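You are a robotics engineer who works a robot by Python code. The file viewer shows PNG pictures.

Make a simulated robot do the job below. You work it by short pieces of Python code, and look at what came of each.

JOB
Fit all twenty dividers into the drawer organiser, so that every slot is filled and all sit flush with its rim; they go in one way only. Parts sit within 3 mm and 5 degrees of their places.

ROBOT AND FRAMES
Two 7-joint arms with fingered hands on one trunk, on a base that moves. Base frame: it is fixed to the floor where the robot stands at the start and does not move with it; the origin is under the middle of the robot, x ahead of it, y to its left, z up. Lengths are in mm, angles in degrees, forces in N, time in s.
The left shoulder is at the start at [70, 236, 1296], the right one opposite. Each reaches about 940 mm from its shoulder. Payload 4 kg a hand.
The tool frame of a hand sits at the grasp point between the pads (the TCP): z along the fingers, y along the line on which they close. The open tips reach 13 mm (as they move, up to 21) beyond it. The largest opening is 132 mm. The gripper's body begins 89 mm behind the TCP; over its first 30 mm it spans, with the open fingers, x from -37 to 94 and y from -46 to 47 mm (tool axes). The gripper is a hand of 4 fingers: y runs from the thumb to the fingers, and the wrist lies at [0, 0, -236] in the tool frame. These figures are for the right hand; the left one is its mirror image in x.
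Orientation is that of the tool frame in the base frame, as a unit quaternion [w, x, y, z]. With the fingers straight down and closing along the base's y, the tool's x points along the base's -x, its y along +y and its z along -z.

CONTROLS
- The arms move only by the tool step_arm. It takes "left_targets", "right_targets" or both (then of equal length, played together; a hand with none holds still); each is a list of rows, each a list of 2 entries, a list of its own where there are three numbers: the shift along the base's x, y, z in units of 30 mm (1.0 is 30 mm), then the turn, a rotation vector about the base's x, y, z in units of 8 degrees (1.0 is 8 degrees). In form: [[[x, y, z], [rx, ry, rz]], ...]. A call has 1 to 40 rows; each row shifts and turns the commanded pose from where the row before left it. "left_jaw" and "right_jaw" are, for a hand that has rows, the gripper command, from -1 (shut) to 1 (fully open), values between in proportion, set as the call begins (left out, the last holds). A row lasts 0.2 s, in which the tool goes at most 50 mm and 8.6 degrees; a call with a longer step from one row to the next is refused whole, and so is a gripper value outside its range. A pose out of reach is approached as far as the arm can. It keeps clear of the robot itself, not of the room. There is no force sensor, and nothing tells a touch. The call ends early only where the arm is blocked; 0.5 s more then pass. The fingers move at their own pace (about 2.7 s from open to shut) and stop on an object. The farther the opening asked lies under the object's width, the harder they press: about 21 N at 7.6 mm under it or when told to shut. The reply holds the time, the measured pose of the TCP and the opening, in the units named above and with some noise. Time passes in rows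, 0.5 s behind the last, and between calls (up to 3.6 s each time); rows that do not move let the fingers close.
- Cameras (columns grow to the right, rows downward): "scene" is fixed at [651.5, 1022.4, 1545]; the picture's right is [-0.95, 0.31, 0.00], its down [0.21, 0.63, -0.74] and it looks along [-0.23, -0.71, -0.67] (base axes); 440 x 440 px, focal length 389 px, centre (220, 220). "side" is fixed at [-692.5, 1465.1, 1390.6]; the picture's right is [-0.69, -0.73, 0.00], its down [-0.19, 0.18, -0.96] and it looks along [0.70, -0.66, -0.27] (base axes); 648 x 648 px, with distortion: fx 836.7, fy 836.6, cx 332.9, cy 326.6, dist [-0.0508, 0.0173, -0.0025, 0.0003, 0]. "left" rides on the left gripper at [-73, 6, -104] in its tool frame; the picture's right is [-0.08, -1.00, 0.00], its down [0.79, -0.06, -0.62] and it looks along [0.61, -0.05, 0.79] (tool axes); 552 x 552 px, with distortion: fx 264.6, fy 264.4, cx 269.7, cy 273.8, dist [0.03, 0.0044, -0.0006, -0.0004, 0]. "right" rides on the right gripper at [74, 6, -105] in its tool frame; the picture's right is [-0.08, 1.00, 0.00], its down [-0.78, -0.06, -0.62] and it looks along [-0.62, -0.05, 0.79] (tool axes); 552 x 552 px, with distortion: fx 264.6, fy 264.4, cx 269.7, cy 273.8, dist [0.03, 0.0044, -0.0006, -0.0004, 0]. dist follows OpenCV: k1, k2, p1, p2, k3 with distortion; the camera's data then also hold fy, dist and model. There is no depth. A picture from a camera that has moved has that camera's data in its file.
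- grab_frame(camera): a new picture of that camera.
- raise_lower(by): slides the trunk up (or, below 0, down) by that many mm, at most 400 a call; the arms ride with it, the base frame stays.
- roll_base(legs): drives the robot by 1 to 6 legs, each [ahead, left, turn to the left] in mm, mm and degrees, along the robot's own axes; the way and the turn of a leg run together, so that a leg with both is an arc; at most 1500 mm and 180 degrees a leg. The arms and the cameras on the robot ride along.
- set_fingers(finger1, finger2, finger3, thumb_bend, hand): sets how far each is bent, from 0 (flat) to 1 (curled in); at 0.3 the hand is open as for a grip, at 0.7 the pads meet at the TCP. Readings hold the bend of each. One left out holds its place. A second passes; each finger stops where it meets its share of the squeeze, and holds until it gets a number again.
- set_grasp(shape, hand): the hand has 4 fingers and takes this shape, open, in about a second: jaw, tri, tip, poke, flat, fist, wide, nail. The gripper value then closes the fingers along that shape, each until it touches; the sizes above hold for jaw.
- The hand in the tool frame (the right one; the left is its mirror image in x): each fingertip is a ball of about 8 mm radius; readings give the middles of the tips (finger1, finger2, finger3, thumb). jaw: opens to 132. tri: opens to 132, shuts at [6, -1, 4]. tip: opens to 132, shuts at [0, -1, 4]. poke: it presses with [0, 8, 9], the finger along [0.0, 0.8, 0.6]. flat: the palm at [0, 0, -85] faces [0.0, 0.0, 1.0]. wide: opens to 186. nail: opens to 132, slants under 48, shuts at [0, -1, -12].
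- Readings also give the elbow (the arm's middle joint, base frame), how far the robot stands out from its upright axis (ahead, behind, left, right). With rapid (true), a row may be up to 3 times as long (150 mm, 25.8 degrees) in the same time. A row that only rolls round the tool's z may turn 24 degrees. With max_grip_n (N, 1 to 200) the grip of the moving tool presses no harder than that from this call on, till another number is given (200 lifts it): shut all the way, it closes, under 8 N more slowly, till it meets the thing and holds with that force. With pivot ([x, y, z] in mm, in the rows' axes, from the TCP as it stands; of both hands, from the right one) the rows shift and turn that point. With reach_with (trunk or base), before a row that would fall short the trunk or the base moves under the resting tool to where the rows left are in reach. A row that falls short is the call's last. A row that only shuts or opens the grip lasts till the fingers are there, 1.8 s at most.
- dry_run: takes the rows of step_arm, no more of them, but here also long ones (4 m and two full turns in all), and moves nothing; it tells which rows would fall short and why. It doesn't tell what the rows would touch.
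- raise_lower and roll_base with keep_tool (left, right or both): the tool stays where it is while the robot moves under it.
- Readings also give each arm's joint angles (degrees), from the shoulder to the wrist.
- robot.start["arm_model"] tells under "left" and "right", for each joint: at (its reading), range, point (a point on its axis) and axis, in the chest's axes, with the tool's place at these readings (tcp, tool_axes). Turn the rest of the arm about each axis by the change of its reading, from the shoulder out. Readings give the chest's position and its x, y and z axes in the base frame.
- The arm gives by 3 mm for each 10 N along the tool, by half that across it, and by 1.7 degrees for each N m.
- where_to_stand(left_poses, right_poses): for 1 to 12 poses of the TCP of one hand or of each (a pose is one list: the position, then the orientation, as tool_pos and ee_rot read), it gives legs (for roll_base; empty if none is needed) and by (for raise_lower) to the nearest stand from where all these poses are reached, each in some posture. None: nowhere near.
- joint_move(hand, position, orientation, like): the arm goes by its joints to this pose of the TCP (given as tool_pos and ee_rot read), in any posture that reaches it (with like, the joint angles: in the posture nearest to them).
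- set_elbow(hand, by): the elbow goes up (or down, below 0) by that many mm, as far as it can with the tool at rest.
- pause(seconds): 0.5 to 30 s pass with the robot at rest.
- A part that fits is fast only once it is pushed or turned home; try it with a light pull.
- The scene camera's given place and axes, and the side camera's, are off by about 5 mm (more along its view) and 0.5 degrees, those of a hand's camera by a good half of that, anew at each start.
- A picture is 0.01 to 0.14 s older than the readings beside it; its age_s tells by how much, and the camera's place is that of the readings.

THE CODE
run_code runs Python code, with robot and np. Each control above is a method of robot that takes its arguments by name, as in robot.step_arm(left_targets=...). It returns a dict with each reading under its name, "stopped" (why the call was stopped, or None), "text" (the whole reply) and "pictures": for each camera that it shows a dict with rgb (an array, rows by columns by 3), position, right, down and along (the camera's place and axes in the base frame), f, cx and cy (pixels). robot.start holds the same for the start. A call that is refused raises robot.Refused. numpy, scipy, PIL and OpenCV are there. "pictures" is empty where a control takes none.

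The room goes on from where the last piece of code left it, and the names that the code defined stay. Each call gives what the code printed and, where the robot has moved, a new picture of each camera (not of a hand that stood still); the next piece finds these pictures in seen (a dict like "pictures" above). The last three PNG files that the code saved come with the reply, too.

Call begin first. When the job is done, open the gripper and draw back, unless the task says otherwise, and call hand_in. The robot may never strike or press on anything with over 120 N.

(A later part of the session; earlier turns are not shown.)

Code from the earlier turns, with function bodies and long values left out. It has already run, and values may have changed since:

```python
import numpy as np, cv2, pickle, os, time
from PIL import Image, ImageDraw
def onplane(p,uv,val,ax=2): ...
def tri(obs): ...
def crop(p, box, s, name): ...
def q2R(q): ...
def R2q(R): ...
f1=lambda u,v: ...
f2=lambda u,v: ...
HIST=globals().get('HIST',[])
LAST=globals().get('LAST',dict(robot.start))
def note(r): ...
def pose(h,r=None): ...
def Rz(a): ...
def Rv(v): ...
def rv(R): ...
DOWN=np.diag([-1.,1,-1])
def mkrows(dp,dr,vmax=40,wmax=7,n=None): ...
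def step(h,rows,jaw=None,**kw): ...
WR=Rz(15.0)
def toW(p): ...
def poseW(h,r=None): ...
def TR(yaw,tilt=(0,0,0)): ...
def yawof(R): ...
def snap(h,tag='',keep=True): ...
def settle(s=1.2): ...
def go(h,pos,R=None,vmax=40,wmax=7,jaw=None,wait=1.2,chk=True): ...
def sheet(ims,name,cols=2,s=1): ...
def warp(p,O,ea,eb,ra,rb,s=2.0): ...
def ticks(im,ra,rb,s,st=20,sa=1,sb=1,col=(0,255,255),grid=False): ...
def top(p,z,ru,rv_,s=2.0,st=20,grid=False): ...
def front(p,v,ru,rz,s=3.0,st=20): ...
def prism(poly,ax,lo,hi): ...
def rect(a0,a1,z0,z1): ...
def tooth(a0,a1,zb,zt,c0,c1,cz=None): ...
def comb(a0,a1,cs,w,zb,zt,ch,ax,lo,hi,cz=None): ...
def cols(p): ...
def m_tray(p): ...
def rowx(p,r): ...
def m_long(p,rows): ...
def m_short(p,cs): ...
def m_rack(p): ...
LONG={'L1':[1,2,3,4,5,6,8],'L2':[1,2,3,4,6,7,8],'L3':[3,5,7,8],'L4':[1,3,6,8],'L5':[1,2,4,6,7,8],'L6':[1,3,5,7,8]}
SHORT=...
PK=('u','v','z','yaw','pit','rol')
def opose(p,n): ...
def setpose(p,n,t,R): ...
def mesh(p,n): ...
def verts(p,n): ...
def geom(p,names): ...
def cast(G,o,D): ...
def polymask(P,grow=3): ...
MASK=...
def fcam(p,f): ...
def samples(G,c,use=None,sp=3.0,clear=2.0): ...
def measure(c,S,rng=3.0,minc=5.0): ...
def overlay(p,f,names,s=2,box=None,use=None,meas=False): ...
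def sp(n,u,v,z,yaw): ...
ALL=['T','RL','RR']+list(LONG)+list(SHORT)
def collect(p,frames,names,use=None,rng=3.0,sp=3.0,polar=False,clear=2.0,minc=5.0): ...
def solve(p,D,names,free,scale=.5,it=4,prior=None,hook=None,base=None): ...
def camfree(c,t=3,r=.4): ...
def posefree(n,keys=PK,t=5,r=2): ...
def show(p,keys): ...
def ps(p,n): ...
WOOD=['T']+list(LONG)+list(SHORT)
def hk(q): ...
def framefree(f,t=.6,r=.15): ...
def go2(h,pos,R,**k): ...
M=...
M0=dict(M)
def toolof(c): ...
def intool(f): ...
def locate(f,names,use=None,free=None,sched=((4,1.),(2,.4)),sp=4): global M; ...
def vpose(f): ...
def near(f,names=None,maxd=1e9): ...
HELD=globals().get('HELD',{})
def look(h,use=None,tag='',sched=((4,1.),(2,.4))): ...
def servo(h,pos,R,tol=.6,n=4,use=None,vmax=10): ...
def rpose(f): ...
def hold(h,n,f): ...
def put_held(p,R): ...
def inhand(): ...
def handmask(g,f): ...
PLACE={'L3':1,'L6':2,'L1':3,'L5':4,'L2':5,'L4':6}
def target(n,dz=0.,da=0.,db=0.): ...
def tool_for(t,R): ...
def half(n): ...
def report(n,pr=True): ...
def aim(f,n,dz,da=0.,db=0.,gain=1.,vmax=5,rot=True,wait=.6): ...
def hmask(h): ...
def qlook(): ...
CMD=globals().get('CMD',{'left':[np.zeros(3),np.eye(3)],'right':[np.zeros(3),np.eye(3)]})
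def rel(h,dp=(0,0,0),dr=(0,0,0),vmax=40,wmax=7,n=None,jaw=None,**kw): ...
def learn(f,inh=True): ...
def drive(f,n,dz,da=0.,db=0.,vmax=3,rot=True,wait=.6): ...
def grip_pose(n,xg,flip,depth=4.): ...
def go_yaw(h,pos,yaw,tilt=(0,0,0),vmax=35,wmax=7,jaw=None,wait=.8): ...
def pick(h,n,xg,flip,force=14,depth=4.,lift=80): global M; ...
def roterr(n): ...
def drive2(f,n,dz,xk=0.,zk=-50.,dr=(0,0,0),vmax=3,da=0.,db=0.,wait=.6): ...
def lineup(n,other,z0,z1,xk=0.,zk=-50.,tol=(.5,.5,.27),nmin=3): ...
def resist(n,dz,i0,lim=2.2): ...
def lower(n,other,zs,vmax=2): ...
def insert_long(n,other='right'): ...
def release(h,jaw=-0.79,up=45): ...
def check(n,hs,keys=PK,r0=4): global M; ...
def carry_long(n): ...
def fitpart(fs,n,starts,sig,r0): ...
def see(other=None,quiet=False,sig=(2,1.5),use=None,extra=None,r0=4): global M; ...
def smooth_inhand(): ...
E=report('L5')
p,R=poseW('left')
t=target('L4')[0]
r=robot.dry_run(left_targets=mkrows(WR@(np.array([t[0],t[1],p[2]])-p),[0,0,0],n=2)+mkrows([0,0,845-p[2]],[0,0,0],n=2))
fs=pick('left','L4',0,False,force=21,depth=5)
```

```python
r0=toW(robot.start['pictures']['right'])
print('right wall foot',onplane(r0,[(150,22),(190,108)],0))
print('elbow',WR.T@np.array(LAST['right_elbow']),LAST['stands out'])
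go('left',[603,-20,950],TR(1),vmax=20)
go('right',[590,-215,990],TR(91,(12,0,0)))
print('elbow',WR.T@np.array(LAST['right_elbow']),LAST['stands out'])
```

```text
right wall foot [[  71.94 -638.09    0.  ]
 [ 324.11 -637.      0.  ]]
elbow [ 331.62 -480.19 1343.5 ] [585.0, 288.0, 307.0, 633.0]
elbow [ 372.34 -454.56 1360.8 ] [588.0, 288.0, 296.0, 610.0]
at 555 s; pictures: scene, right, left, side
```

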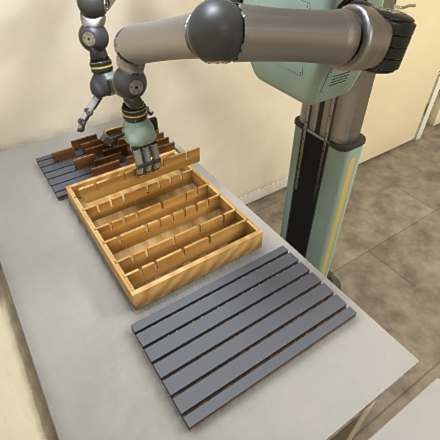

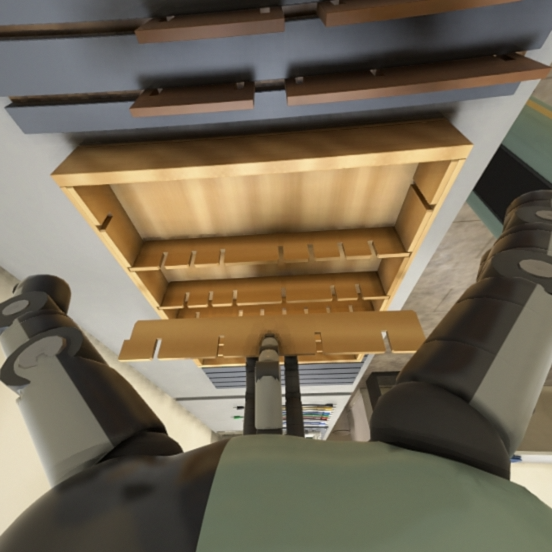

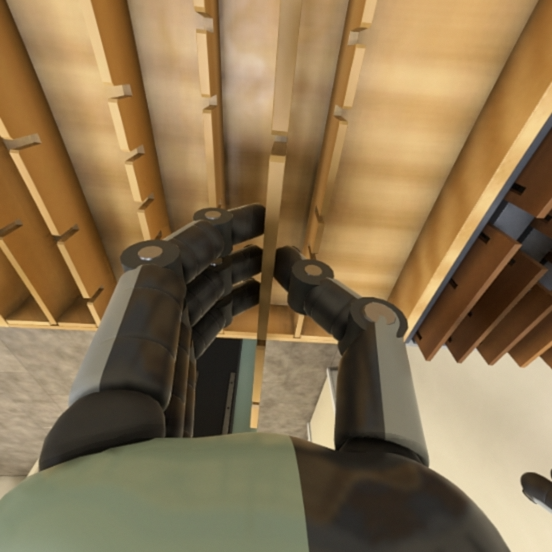

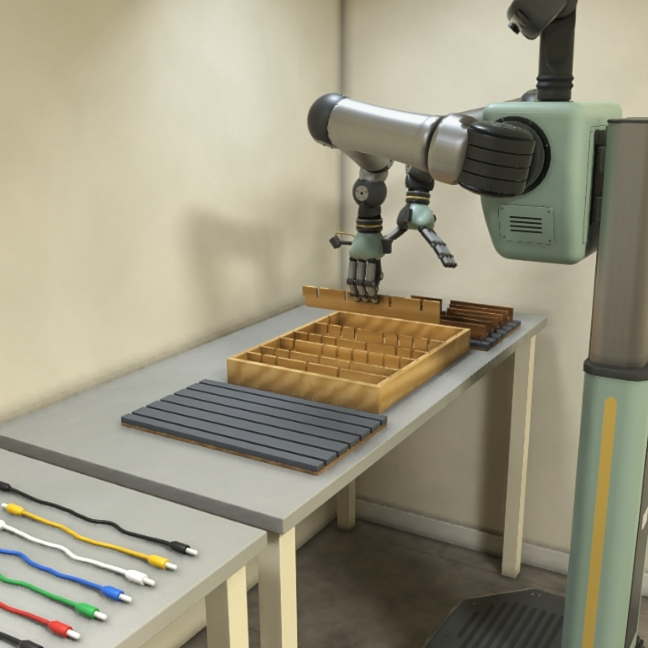

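```python
ex=[(h['stands out'][3],h['clock']) for h in HIST if 'stands out' in h and h['clock']>11]; print(sorted(ex)[-6:])
r=note(robot.roll_base(legs=[[0,0,-13]],keep_tool='both')); settle(1)
print(LAST['robot x, y, heading'],'elbow',WR.T@np.array(LAST['right_elbow']),LAST['stands out'],poseW('left')[0],poseW('right')[0])
p,R=poseW('left'); t=target('L4')[0]
r=robot.dry_run(left_targets=mkrows(WR@(np.array([t[0],t[1]-10,p[2]])-p),[0,0,0],n=2)+mkrows([0,0,845-p[2]],[0,0,0],n=2)); print(r['text'])
```

```text
[(649.0, 76.4), (649.0, 77.6), (651.0, 81.9), (651.0, 83.1), (658.0, 137.9), (658.0, 139.9)]
[98.7, 101.3, 2.3] elbow [ 353.44 -428.48 1378.1 ] [641.0, 288.0, 342.0, 520.0] [599.9  -21.81 950.8 ] [ 593.   -217.18  989.  ]
every row is in reach
left fingertips at the last pose, as now bent (base frame): [[641.0, 30.0, 840.0], [619.0, 23.0, 840.0], [597.0, 17.0, 840.0], [624.0, 6.0, 842.0]]
at 558 s; pictures: scene, side
```

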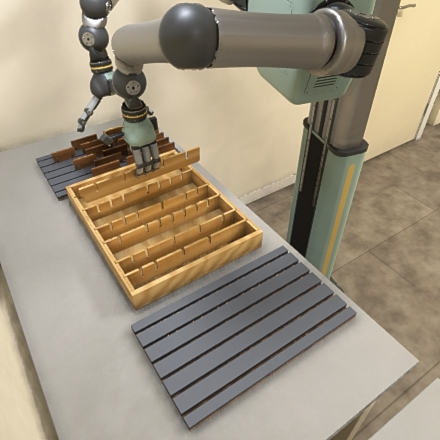

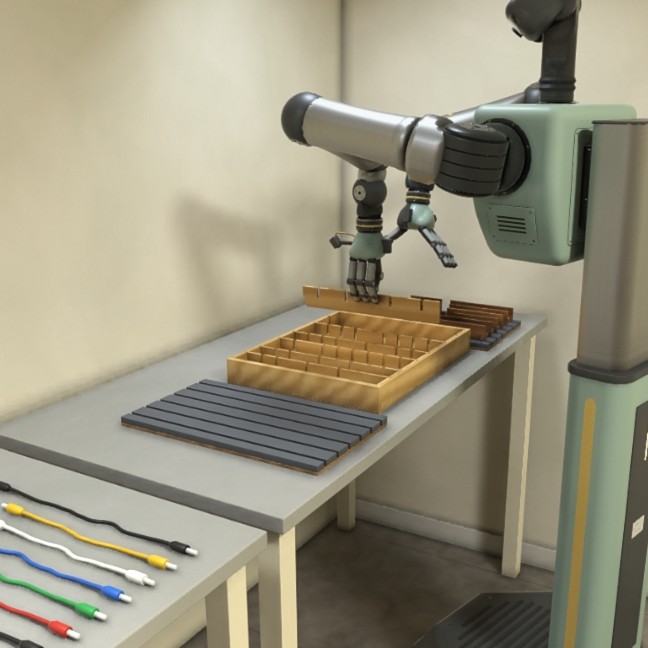

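```python
go('right',[590,-295,1000],TR(91,(10,0,0))); print('elbow',WR.T@np.array(LAST['right_elbow']))
pt,Rt=tool_for(*target('L4',78)); go('left',pt,Rt,vmax=15)
fs=insert_long('L4')
crop(fs[1],(100,190,460,380),4,'a.png')
```

```text
elbow [ 326.03 -448.88 1383.5 ]
 see [(352, 0.24), (340, 0.11), (1137, 0.15), (1292, 0.14)] inhand [-1.39 -0.16 -5.07  3.76  0.53  0.06] sd [0.13 0.08 0.14 0.04 0.06 0.26]
  L4 bottom -end [ 1.3 -1.7 77.7] +end [ 1.3 -3.3 78.3] | top -end [ 1.2 -0.1 77.7] +end [ 1.2 -1.7 78.2]
 lined up after 3 fit [(344, 0.26), (298, 0.13), (1142, 0.15), (1227, 0.15)] inhand [-1.4  -0.17 -5.16  3.44  0.54  0.06] rot [-0.34  0.21 -0.16]
  L4 bottom -end [-0.3  0.2 56.7] +end [-0.3  1.2 58. ] | top -end [-0.5 -0.1 56.7] +end [-0.5  0.9 58. ]
  L4 bottom -end [-0.1  0.7 43.1] +end [-0.2  1.6 44.5] | top -end [-0.4  0.3 43.1] +end [-0.4  1.1 44.5]
  L4 bottom -end [ 0.1  0.3 34.1] +end [ 0.1 -0.2 36. ] | top -end [-0.2 -0.1 34.1] +end [-0.2 -0.6 36. ]
  L4 bottom -end [ 0.1  0.3 28.7] +end [ 0.1  0.  30.5] | top -end [-0.1 -0.1 28.7] +end [-0.1 -0.4 30.5]
  L4 bottom -end [ 0.2  0.7 18. ] +end [ 0.2  0.8 19.7] | top -end [-0.1  0.8 18. ] +end [-0.1  0.8 19.7]
  L4 bottom -end [0.6 0.7 7.3] +end [0.6 0.2 9.3] | top -end [0.4 0.4 7.3] +end [ 0.3 -0.1  9.3]
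  L4 bottom -end [0.1 0.5 0.3] +end [0.1 0.4 0.9] | top -end [0.  0.5 0.3] +end [0.  0.4 0.9]
at 580 s; pictures: scene, right, left, side, a.png
```

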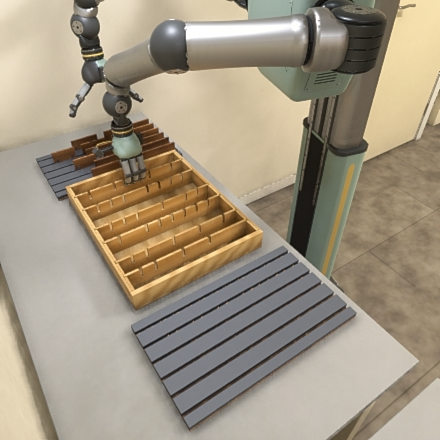

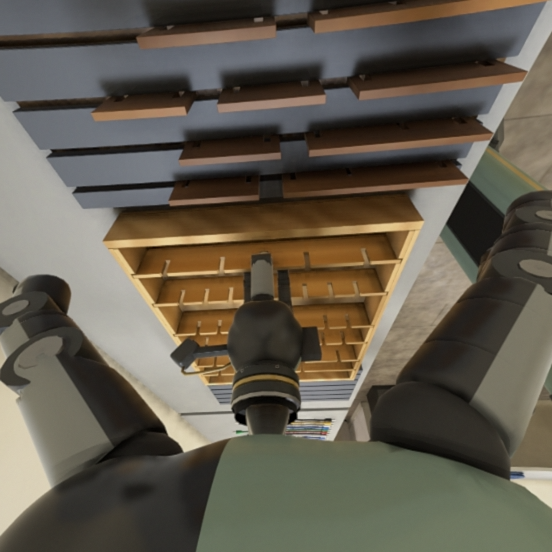

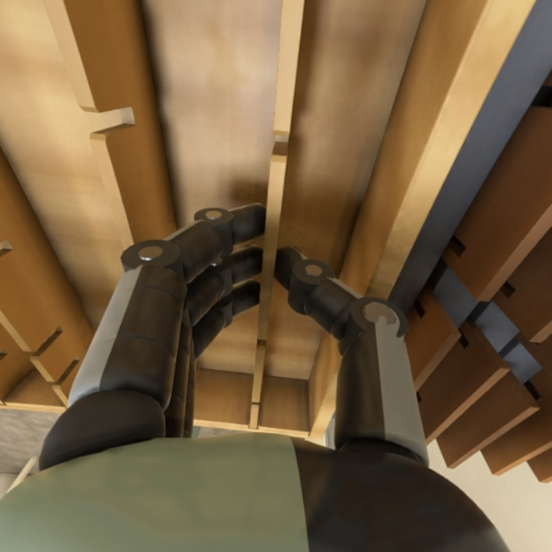

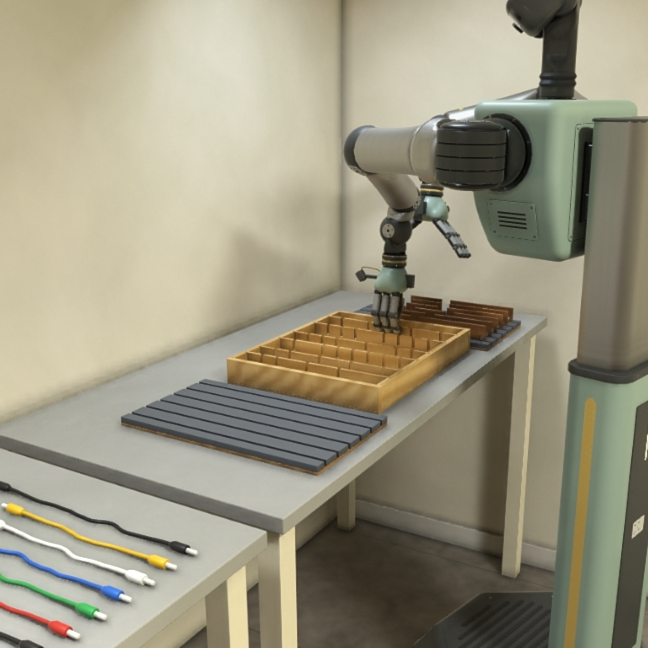

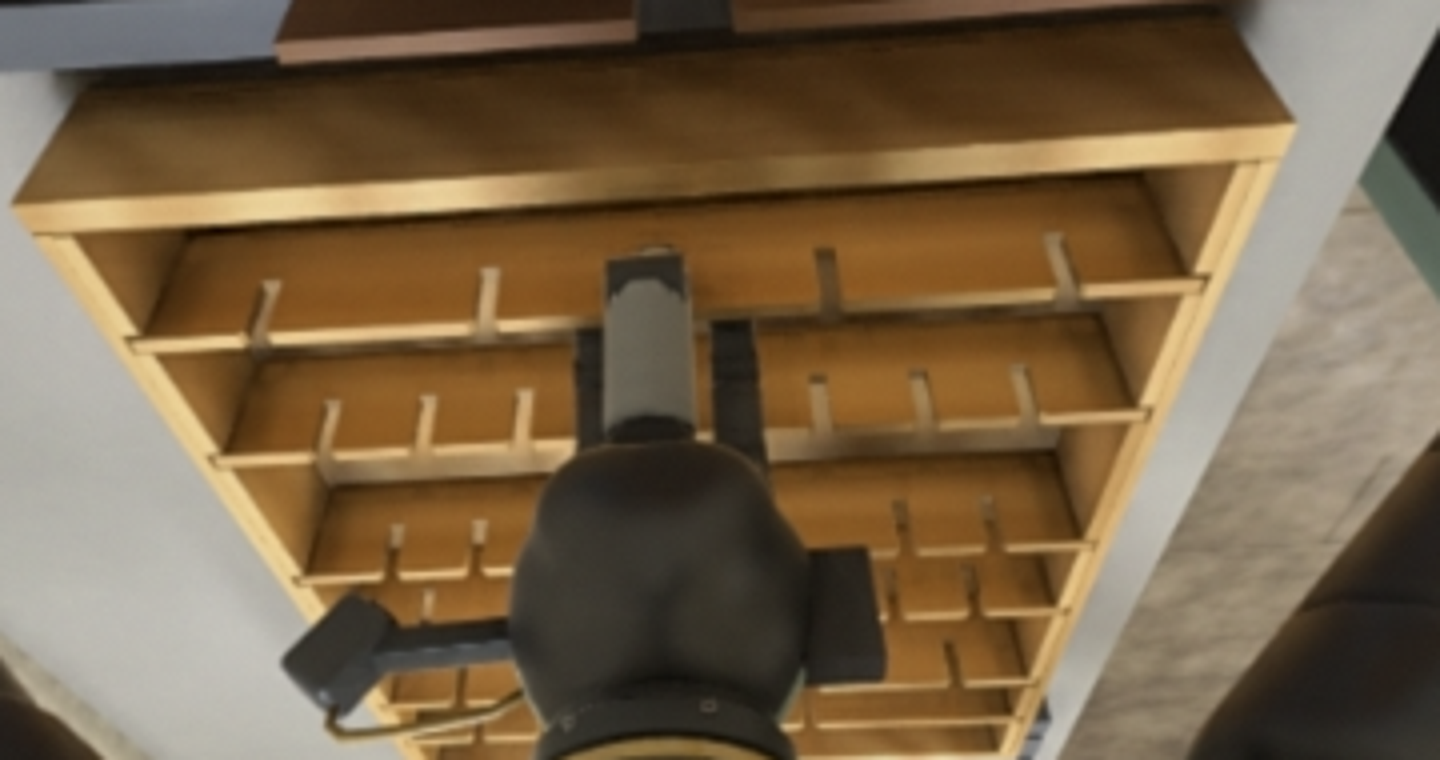

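```python
release('left'); fs=check('L4',['left','right'])
go('left',[590,200,1000],TR(1))
go('right',[590,-215,1000],TR(91))
r=note(robot.roll_base(legs=[[0,0,13]],keep_tool='both')); settle(1)
note(robot.set_grasp(shape='wide',hand='left')); note(robot.set_grasp(shape='jaw',hand='right'))
go('left',[600,230,1010],TR(91,(-10,0,0)))
go('right',[600,-120,1000],TR(91),jaw=-0.79); rel('right',n=8); settle(.5)
print(LAST['robot x, y, heading'],LAST['right_grip_width'],LAST['right_fingertips'],WR.T@np.array(LAST['right_elbow']))
a=snap('left'); b=snap('right')
sheet([ticks(Image.fromarray(x['rgb']).resize((828,828)),(0,552),(0,552),1.5,50,grid=True) for x in(a,b)],'a.png')
```

```text
check [(299, 0.2), (285, 0.23)]
  L4 bottom -end [ 0.1 -1.   0.2] +end [ 0.1 -1.3  0.1] | top -end [0.1 0.6 0.2] +end [0.1 0.3 0.1]
[96.3, 100.9, 15.1] 15.3 [[23.3, 14.6, 4.5], [-0.3, 14.9, 4.8], [-23.3, 15.3, 5.1], [0.0, -17.1, 3.1]] [ 461.08 -357.52 1402.7 ]
at 607 s; pictures: scene, right, left, side, a.png
```

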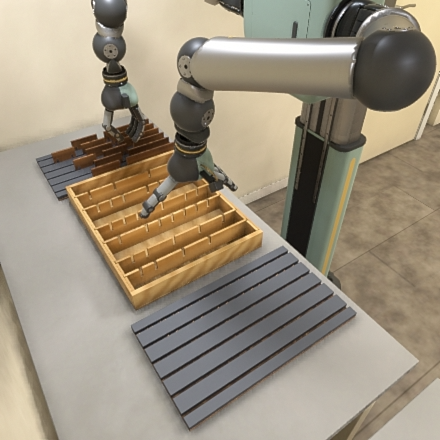

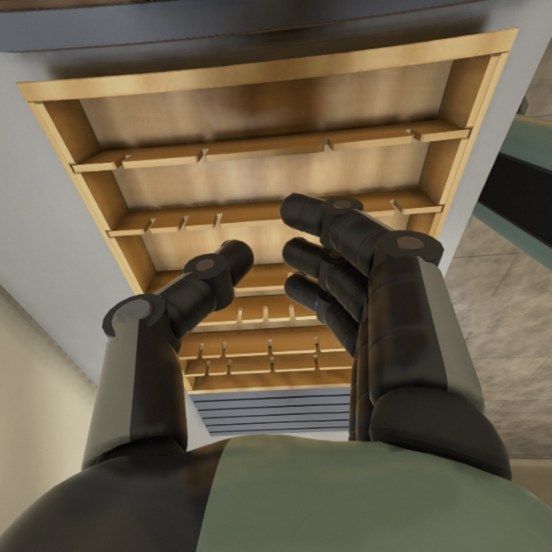

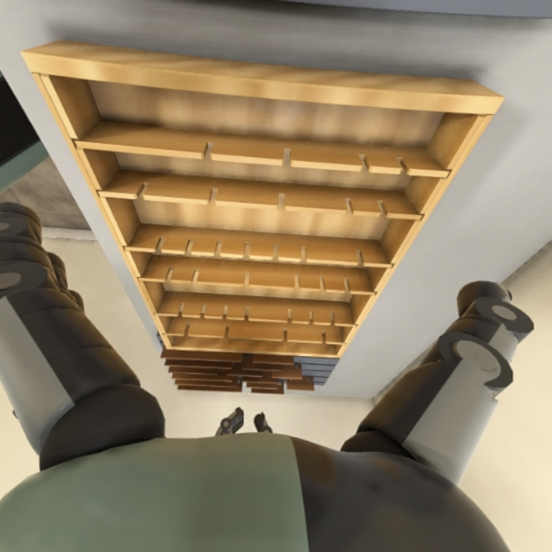

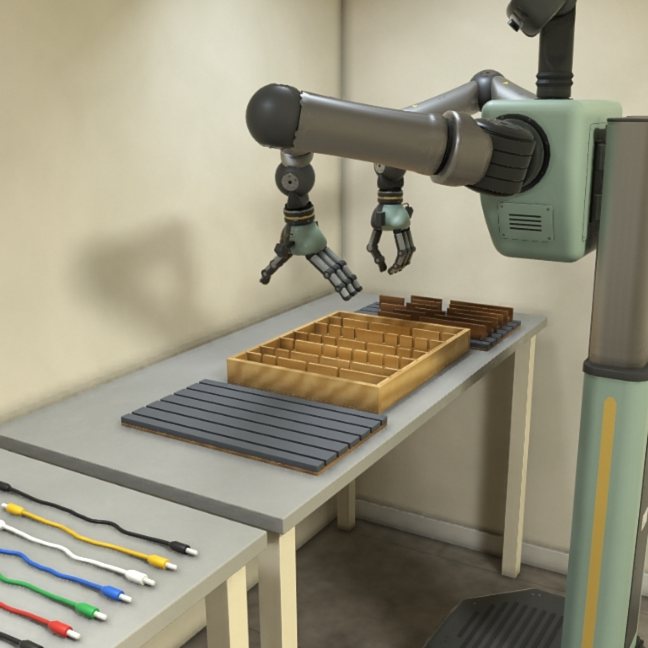

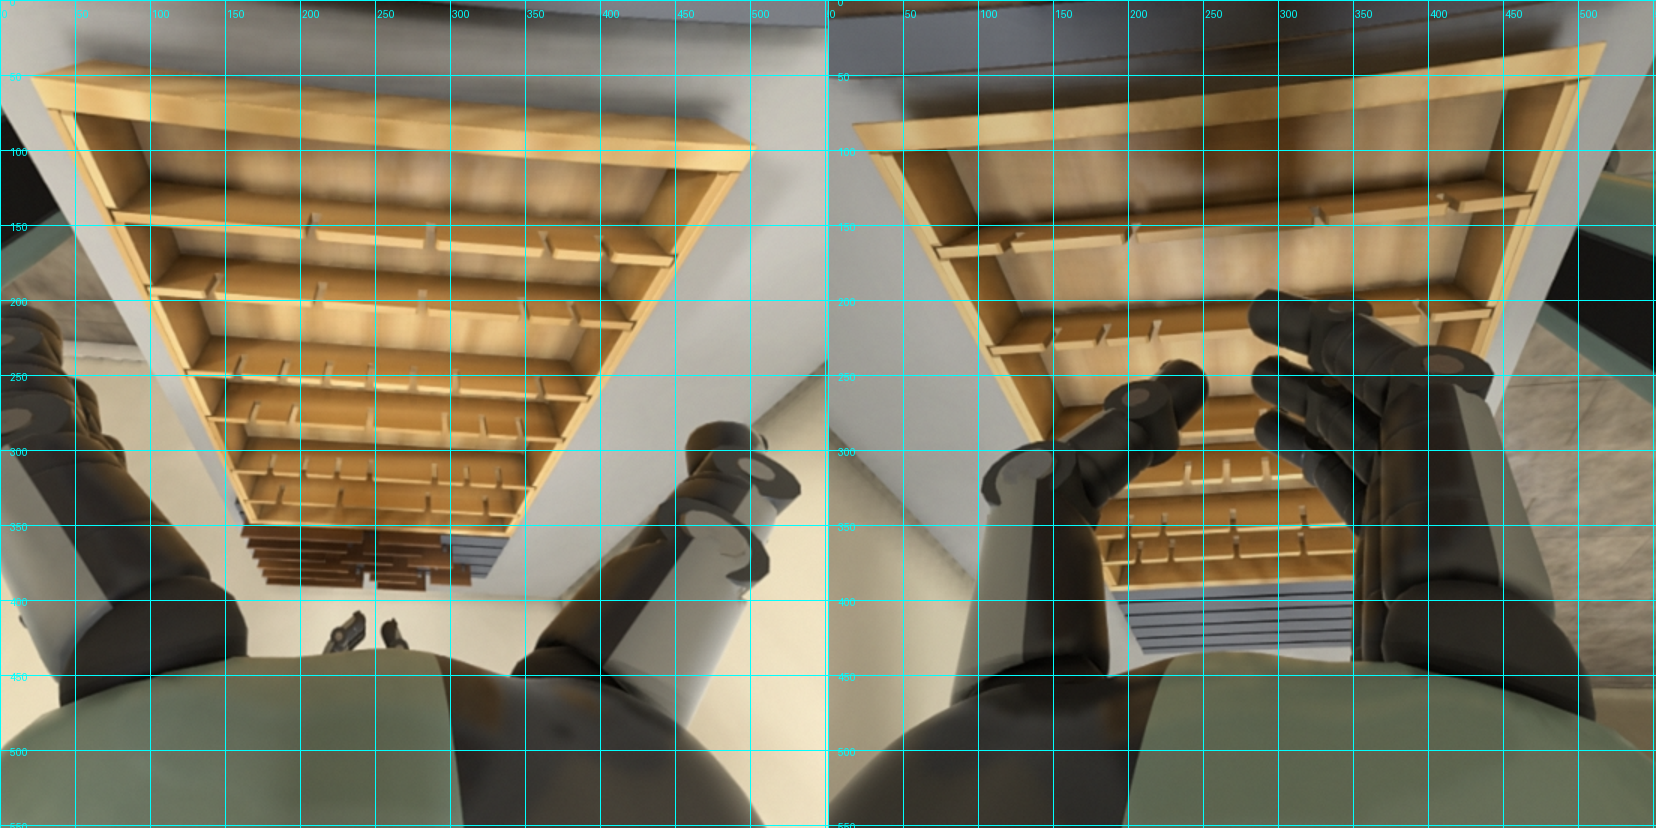

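```python
MASK['left_wide']=polymask([[(0,200),(25,203),(42,218),(43,248),(65,262),(68,285),(85,298),(88,312),(140,380),(160,400),(168,436),(260,432),(340,446),(360,418),(440,336),(457,312),(457,290),(475,279),(505,283),(536,322),(515,358),(513,380),(458,485),(510,552),(0,552)]],2)
MASK['right_near']=polymask([[(0,545),(80,470),(103,335),(102,315),(125,296),(160,290),(183,260),(222,240),(256,238),(264,255),(262,275),(240,308),(195,340),(200,447),(250,434),(338,438),(338,360),(300,322),(274,298),(270,200),(295,191),(360,198),(385,225),(430,232),(445,250),(487,410),(512,475),(552,520),(552,552),(0,552)]],1)
PLACE.update(A1=(2,0),F1=(4,0),B1=(3,0),D1=(5,0),E1=(1,0),C1=(7,0),C2=(6,0),E2=(8,0),C3=(7,0),E3=(8,0),A2=(3,0),B2=(1,0),D2=(6,0),F2=(8,0))
a['mask']=MASK['left_wide']; b['mask']=MASK['right_near']
def refit(fs,parts,tray=False,keys=PK):
    global M
    fre={}; base={}
    for f in fs: locate(f,ALL,use=WOOD); fre.update(framefree(f,1,.15)); base.update({k:0 for k in framefree(f)})
    for n in parts: fre.update(posefree(n,keys,.7,.7))
    if tray: fre.update(posefree('T',('u','v','yaw'),2,.5))
    base.update({k:M[k] for k in fre if k not in base})
    for rng,sc in((3,.7),(2,.35)):
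        D=collect(M,fs,ALL,use=WOOD,rng=rng,sp=3,clear=1.7); M,inf=solve(M,D,ALL,fre,sc,2,base=base)
    print('refit',inf['n'],round(inf['med'],2))
    for n in parts: report(n)
refit([a,b],list(LONG),True); ps(M,'T'); ps(M0,'T')
def grip_pose(n,xg,flip,depth=4.,roll=3.):
    t,R=opose(M,n); yaw=(M[n+'.yaw']+45)%180-45+(180 if flip else 0); Rt=Rz(yaw)@Rv([roll,0,0])@DOWN
    return t+R@np.array([xg,0,0])-np.array([0,0,depth]),Rt
gp,gR=grip_pose('A2',0,False,4.5)
go('right',gp+[0,0,60],gR,jaw=-0.8)
f=servo('right',gp+[0,0,16],gR,tol=1.,n=2); print(WR.T@np.array(LAST['right_elbow']),LAST['right_grip_width'],LAST['right_fingertips'])
q=intool(f); print(q['position'])
im=warp(q,[23,0,0],[0,1,0],[0,0,1],(-50,50),(-40,25),8); im2=warp(q,[0,0,0],[0,1,0],[0,0,1],(-50,50),(-40,25),8)
sheet([ticks(i,(-50,50),(-40,25),8,5,grid=True) for i in(im,im2)],'a.png')
```

```text
refit 4017 0.13
  L1 bottom -end [ 0.  -0.7  0.1] +end [ 0.  -0.5  0.4] | top -end [-0.  -0.4  0.1] +end [-0.  -0.3  0.4]
  L2 bottom -end [0.1 0.2 0.3] +end [ 0.1 -0.3  0.3] | top -end [0.1 0.2 0.3] +end [ 0.1 -0.2  0.3]
  L3 bottom -end [ 0.3 -0.2  0.1] +end [ 0.3 -0.1  0.2] | top -end [ 0.3 -0.4  0.1] +end [ 0.3 -0.4  0.2]
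  L4 bottom -end [-0.  -0.8 -0. ] +end [-0.  -0.9 -0.2] | top -end [ 0.   0.6 -0. ] +end [ 0.   0.5 -0.2]
  L5 bottom -end [-0.3 -0.7 -0.2] +end [-0.4  0.1  0.6] | top -end [-0.5 -0.6 -0.2] +end [-0.5  0.2  0.6]
  L6 bottom -end [ 0.  -0.5  0.2] +end [ 0.  -0.5  0.4] | top -end [-0.  -0.3  0.2] +end [-0.  -0.3  0.4]
T [600.91  38.95 854.02   0.99   0.     0.  ]
T [600.78  38.81 854.02   1.04   0.     0.  ]
 servo [  0.34  -0.7  -44.57] [ 0.19 -0.05 -0.26] fit 850 0.17
 servo [-0.53 -0.38  1.15] [ 0.22 -0.01 -0.25] fit 803 0.22
 servo [ 0.33 -0.35 -0.46] [-0.22  0.21  0.25] fit 808 0.21
[ 437.24 -407.45 1306.5 ] 15.4 [[23.3, 14.6, 4.5], [-0.3, 14.9, 4.8], [-23.3, 15.3, 5.1], [0.0, -17.1, 3.1]]
[  75.99    6.64 -105.69]
at 615 s; pictures: scene, right, side, a.png
```

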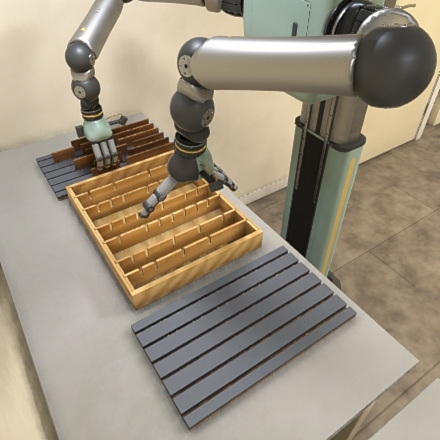

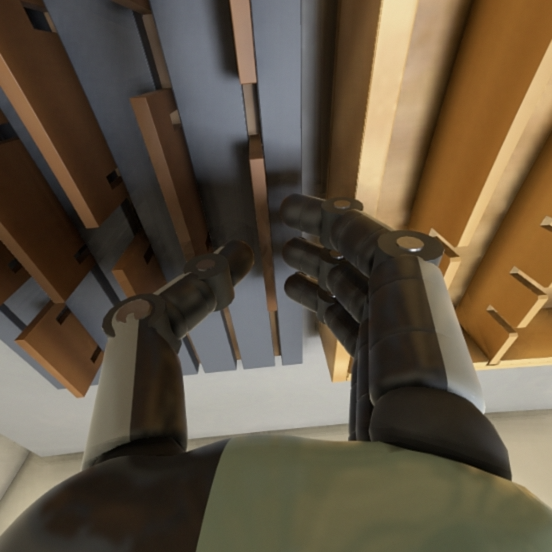

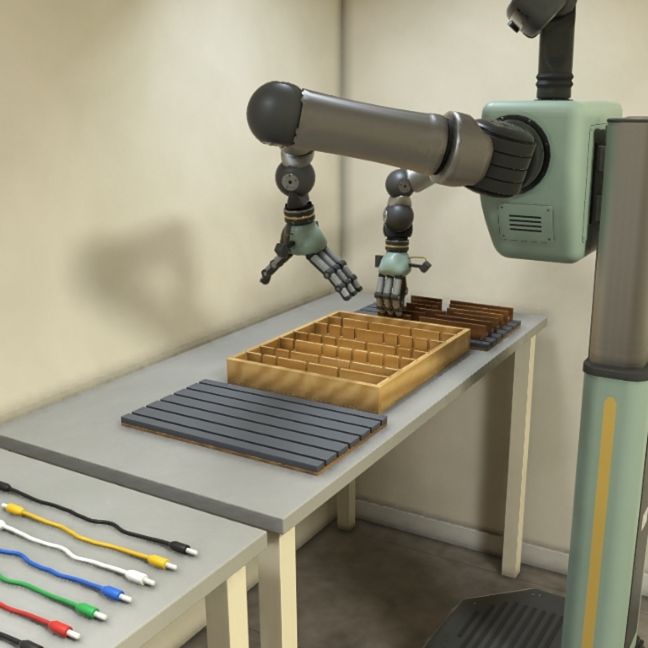

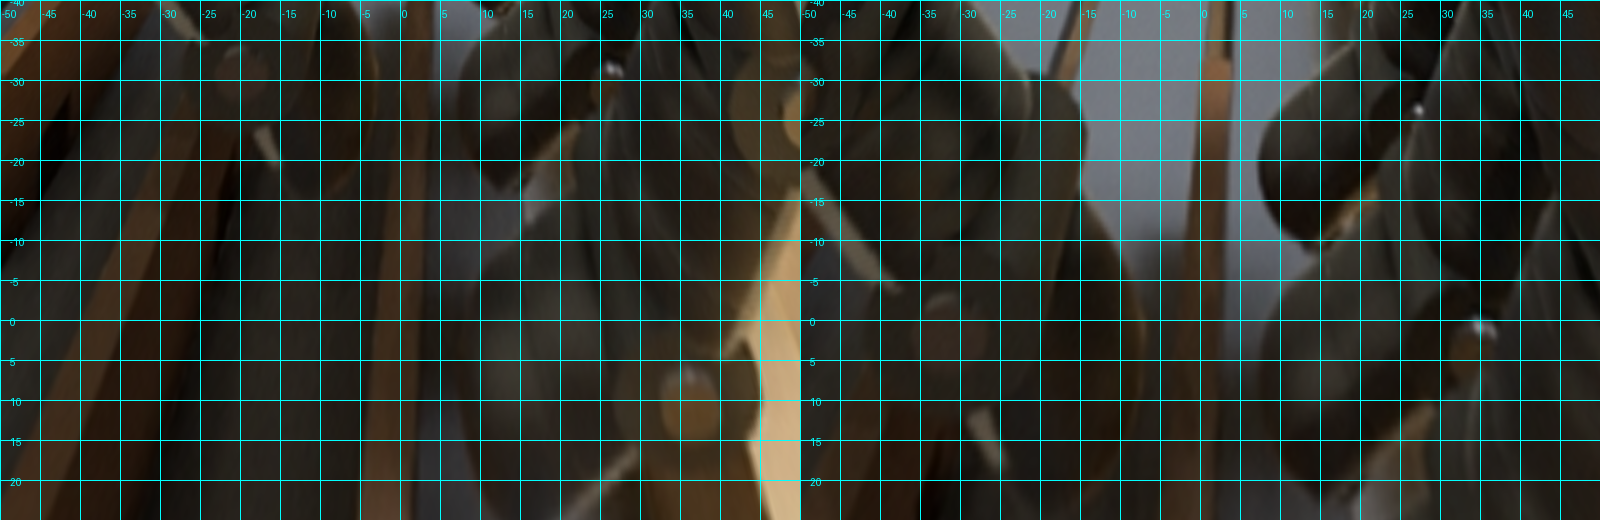

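```python
lib14 = r'''
COL={v:k for k,v in PLACE.items() if k in LONG}
def grip_pose(n,xg,flip,depth=4.,roll=3.):
    t,R=opose(M,n); yaw=(M[n+'.yaw']+45)%180-45+(180 if flip else 0); Rt=Rz(yaw)@Rv([roll,0,0])@DOWN
    return t+R@np.array([xg,0,0])-np.array([0,0,depth]),Rt
def elbow_ok():
    e=WR.T@np.array(LAST['right_elbow'])
    if e[1]<-530: raise RuntimeError('elbow near the wall %s'%e)
def pick(h,n,xg,flip,force=21,depth=4.5,lift=80,jaw=-0.805):
    global M
    gp,gR=grip_pose(n,xg,flip,depth); yaw=(M[n+'.yaw']+45)%180-45+(180 if flip else 0)
    go_yaw(h,gp+[0,0,55],yaw,tilt=Rz(yaw)@np.array([3.,0,0]),jaw=jaw); elbow_ok()
    off=[]
    for i,z in enumerate((24,19,15)):
        f=look(h); p,R=vpose(f)
        if f['inf']['med']>.35 or f['inf']['n']<150: raise RuntimeError('bad fit %s'%f['inf']['med'])
        if i==1: off=[]
        off.append(p-CMD[h][0]); dr=rv(gR@R.T); dr=dr*(np.abs(dr)>.4)
        rel(h,gp+[0,0,z]-np.mean(off,0)-CMD[h][0],dr,vmax=10); settle(.5)
    f=look(h); p,R=vpose(f); off.append(p-CMD[h][0])
    if np.abs(p-gp-[0,0,15]).max()>2: raise RuntimeError('not over the part %s'%(p-gp))
    rel(h,gp-np.mean(off,0)-CMD[h][0],vmax=4); settle(.5)
    f=look(h); p,R=vpose(f); print(' at grip',p-gp,rv(R@gR.T),LAST[h+'_grip_width'],'fit',f['inf']['n'],round(f['inf']['med'],2))
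    if np.abs(p-gp).max()>2.2: raise RuntimeError('not at the grip pose')
    rel(h,n=6,jaw=-1,max_grip_n=force); settle(.6)
    f=look(h); hold(h,n,f); print(' gripped',LAST[h+'_grip_width'],inhand())
    rel(h,(0,0,8),vmax=2); rel(h,(0,0,16),vmax=4); settle(.5); fs=see(sig=(1,1))
    if abs(M[n+'.z']-878)>4 or fs[0]['fit'][0][1]>.5: raise RuntimeError('part did not come up')
    rel(h,(0,0,lift-24),vmax=15)
    return fs
def seat_off(n):
    """where the crossing long dividers really are, against the drawing"""
    row=PLACE[n][0]; w=(rowx(M,row)+175)/350; o=[]
    for c in SHORT[n]:
        E=report(COL[c],False); e=(.3*E[0]+.7*E[2])*(1-w)+(.3*E[1]+.7*E[3])*w; o.append(np.clip(e[:2],-.5,.5))
    return np.mean(o,0)
def low_limit(n):
    c=np.array([M['c%d'%i] for i in SHORT[n]]); c=c-(c.max()+c.min())/2; lim=9.
    for x in(-23,0,23):
        P=HELD['R'].T@(np.array([x,11,5.5])-HELD['t']); d=np.maximum(0,np.abs(c-P[0])-3).min()
        if d<9.5: lim=max(lim,-P[2]+np.sqrt(9.5**2-d*d))
    return lim
def watch(n,du=None,dv=None,z=975,tilt=-12):
    t=target(n)[0]; du=du if du is not None else (70 if t[0]<560 else -90); dv=dv if dv is not None else 125+half(n)*.6
    go('left',[t[0]+du,t[1]+dv,z],TR(91,(tilt,0,0)),wait=.6)
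def carry_short(n):
    pt,Rt=tool_for(*target(n,78)); p,R=poseW('right'); y=yawof(Rt)
    go_yaw('right',pt+[0,0,10],y,vmax=25,wmax=6,wait=0); go('right',pt,Rt,vmax=10)
def insert_short(n,other='left'):
    h=HELD['h']; da,db=seat_off(n); fs=lineup(n,other,60,55,zk=-37,tol=(.5,.5,.33),nmin=2)
    for dz in(42,31,29,28,27.5):
        E=report(n,False); m=(E[:2]+E[2:])/2
        if dz<30 and abs(m[:,0].mean()-db)<.75 and np.abs(m[:,1]+da).max()<.9: break
        e=roterr(n); dr=e*(np.abs(e)>np.array([.7,.7,.45]))*.7
        i0=inhand(); drive2(fs[0],n,dz,zk=-25,dr=dr,vmax=2,da=da,db=db); fs=see(other,quiet=True); resist(n,dz,i0); learn(fs[0],False)
    lim=low_limit(n); print(' limit',round(lim,1))
    return lower(n,other,[lim] if lim>17 else [19,lim],vmax=1.5)
'''
open('lib14.py','w').write(lib14); exec(lib14)
watch('A2')
fs=pick('right','A2',0,False)
carry_short('A2')
fs=see('left',r0=6); report('A2')
overlay(M,fs[0],ALL,2,use=['A2']).save('a.png'); overlay(M,fs[1],ALL,4,box=(100,200,400,450),use=['A2','L2','L4']).save('b.png')
```

```text
at grip [ 0.09 -0.02  0.26] [-0.12  0.15 -0.24] 12.6 fit 739 0.2
 gripped 1.6 [ 0.15  0.19 -4.21  3.04 -0.13 -0.24]
 see [(154, 0.21), (883, 0.21)] inhand [-0.14  1.13 -4.43  4.87 -0.36 -0.27] sd [0.26 0.09 0.69 0.12 0.34 0.28]
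 see [(143, 0.16), (45, 0.13), (1250, 0.18), (1621, 0.18)] inhand [ 0.    0.97 -4.77  5.06 -0.25 -0.17] sd [0.17 0.32 0.66 0.1  0.57 0.37]
  A2 bottom -end [-0.3 -1.1 78.7] +end [-0.3 -1.4 78.6] | top -end [-0.2 -1.  78.7] +end [-0.2 -1.3 78.6]
at 638 s; pictures: scene, right, left, side, a.png, b.png
```

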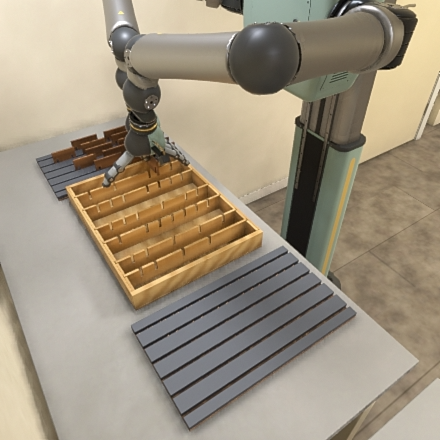

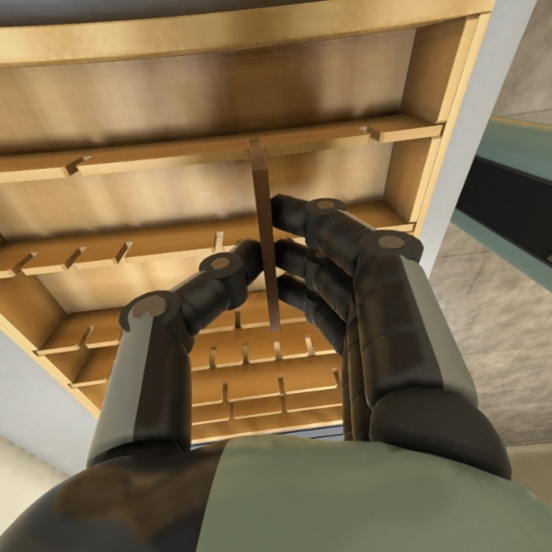

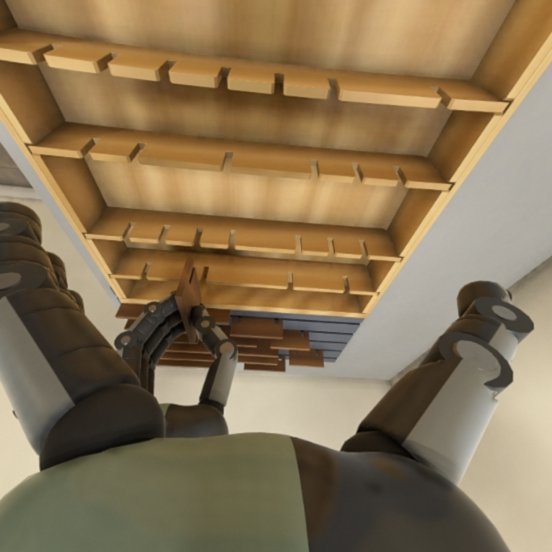

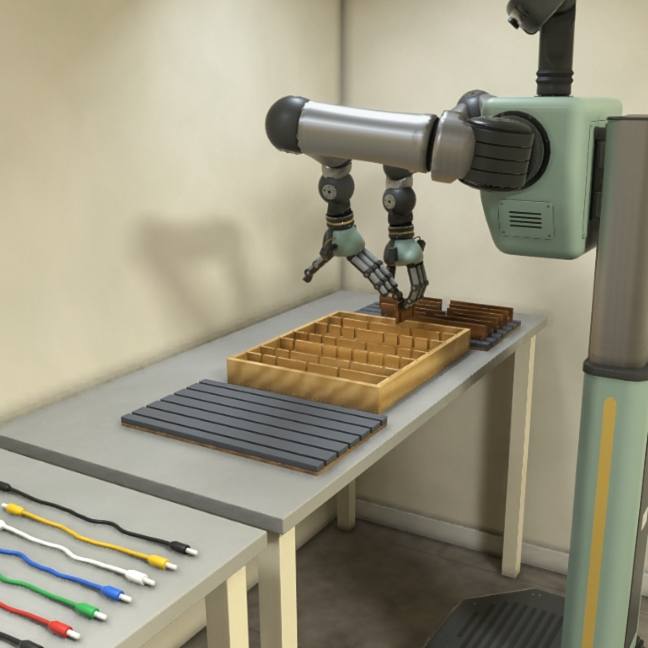

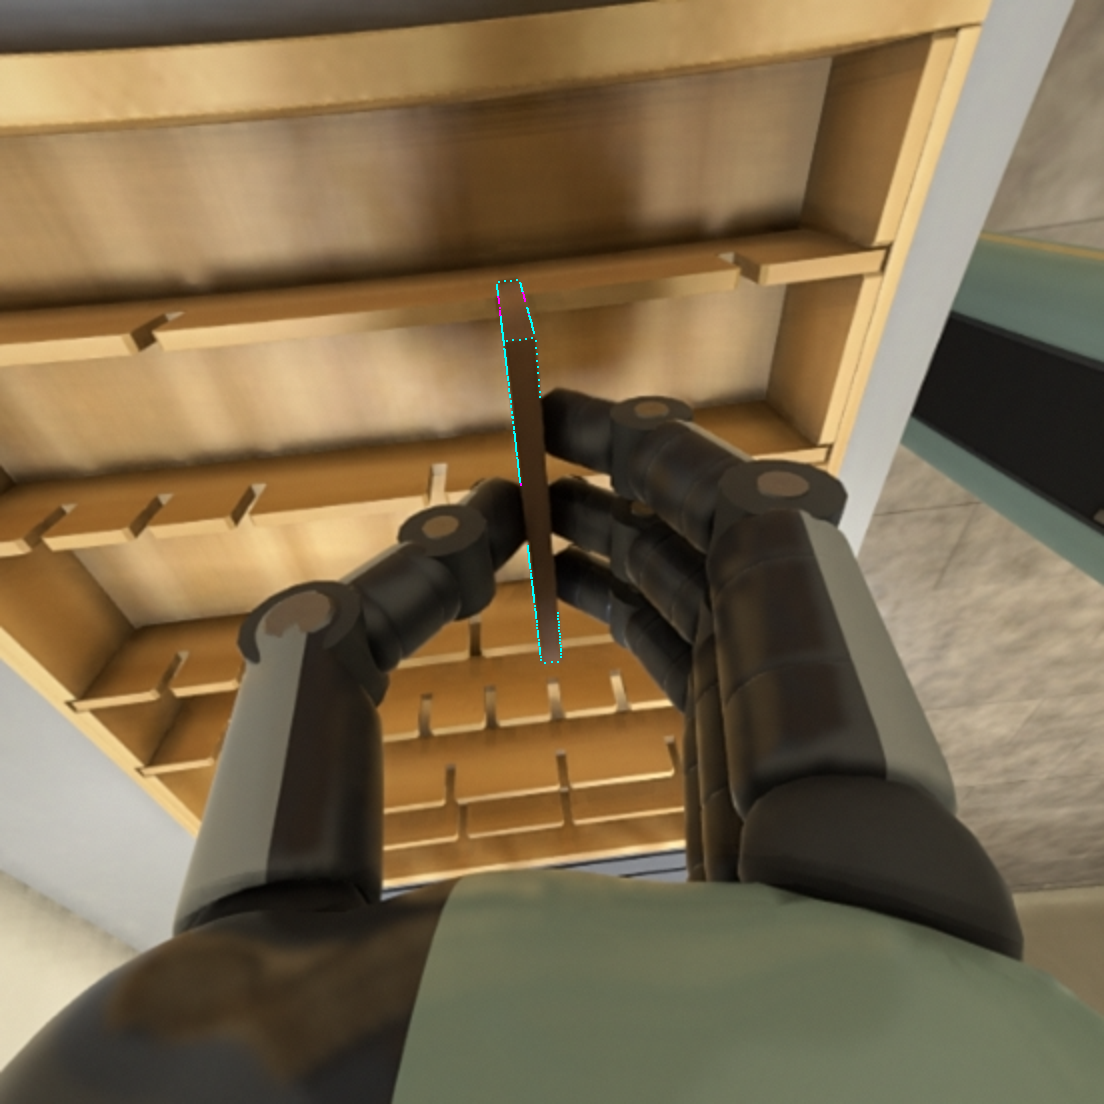

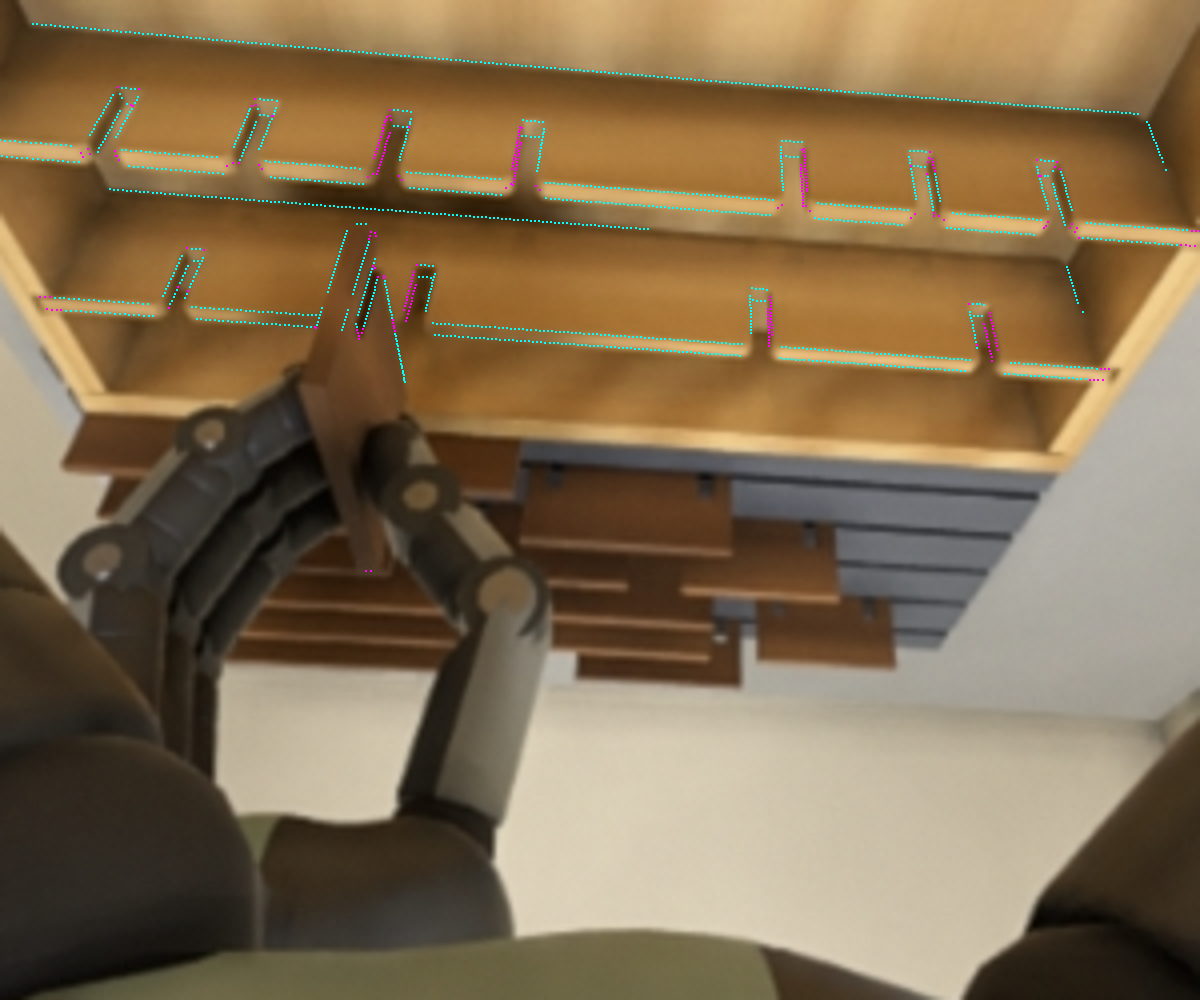

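```python
watch('A2',du=120,dv=150,z=960)
fs=insert_short('A2')
crop(fs[0],(130,100,410,380),3,'a.png'); overlay(M,fs[1],ALL,4,box=(50,150,350,400),use=['A2']).save('b.png')
```

```text
see [(141, 0.17), (45, 0.11), (1249, 0.18), (1514, 0.19)] inhand [ 0.15  0.99 -4.99  4.81  0.05 -0.15] sd [0.17 0.22 0.44 0.1  0.53 0.35]
  A2 bottom -end [-0.9 -1.3 79.2] +end [-0.9 -1.7 78.7] | top -end [-0.5 -1.4 79.2] +end [-0.5 -1.8 78.7]
 lined up after 2 fit [(156, 0.14), (43, 0.18), (1223, 0.21), (1467, 0.19)] inhand [ 0.2   0.75 -5.31  4.54  0.06 -0.15] rot [ 0.44 -0.37  0.31]
  A2 bottom -end [-0.   1.  55.6] +end [-0.   0.6 55.1] | top -end [ 0.4  0.6 55.6] +end [ 0.4  0.3 55.1]
  A2 bottom -end [ 0.1  0.3 41.3] +end [ 0.1 -0.1 40.8] | top -end [ 0.4 -0.2 41.2] +end [ 0.4 -0.5 40.8]
  A2 bottom -end [-0.3 -0.1 30.6] +end [-0.3 -0.4 30.3] | top -end [-0.1 -0.4 30.6] +end [-0.1 -0.7 30.3]
 limit 14.9
  A2 bottom -end [ 0.3  0.7 19.6] +end [ 0.3  0.4 19.3] | top -end [ 0.5  0.5 19.6] +end [ 0.5  0.2 19.3]
  A2 bottom -end [-0.1  0.4 15.2] +end [-0.1  0.1 15.1] | top -end [-0.1  0.2 15.2] +end [-0.1 -0.2 15.1]
at 651 s; pictures: scene, right, left, side, a.png, b.png
```

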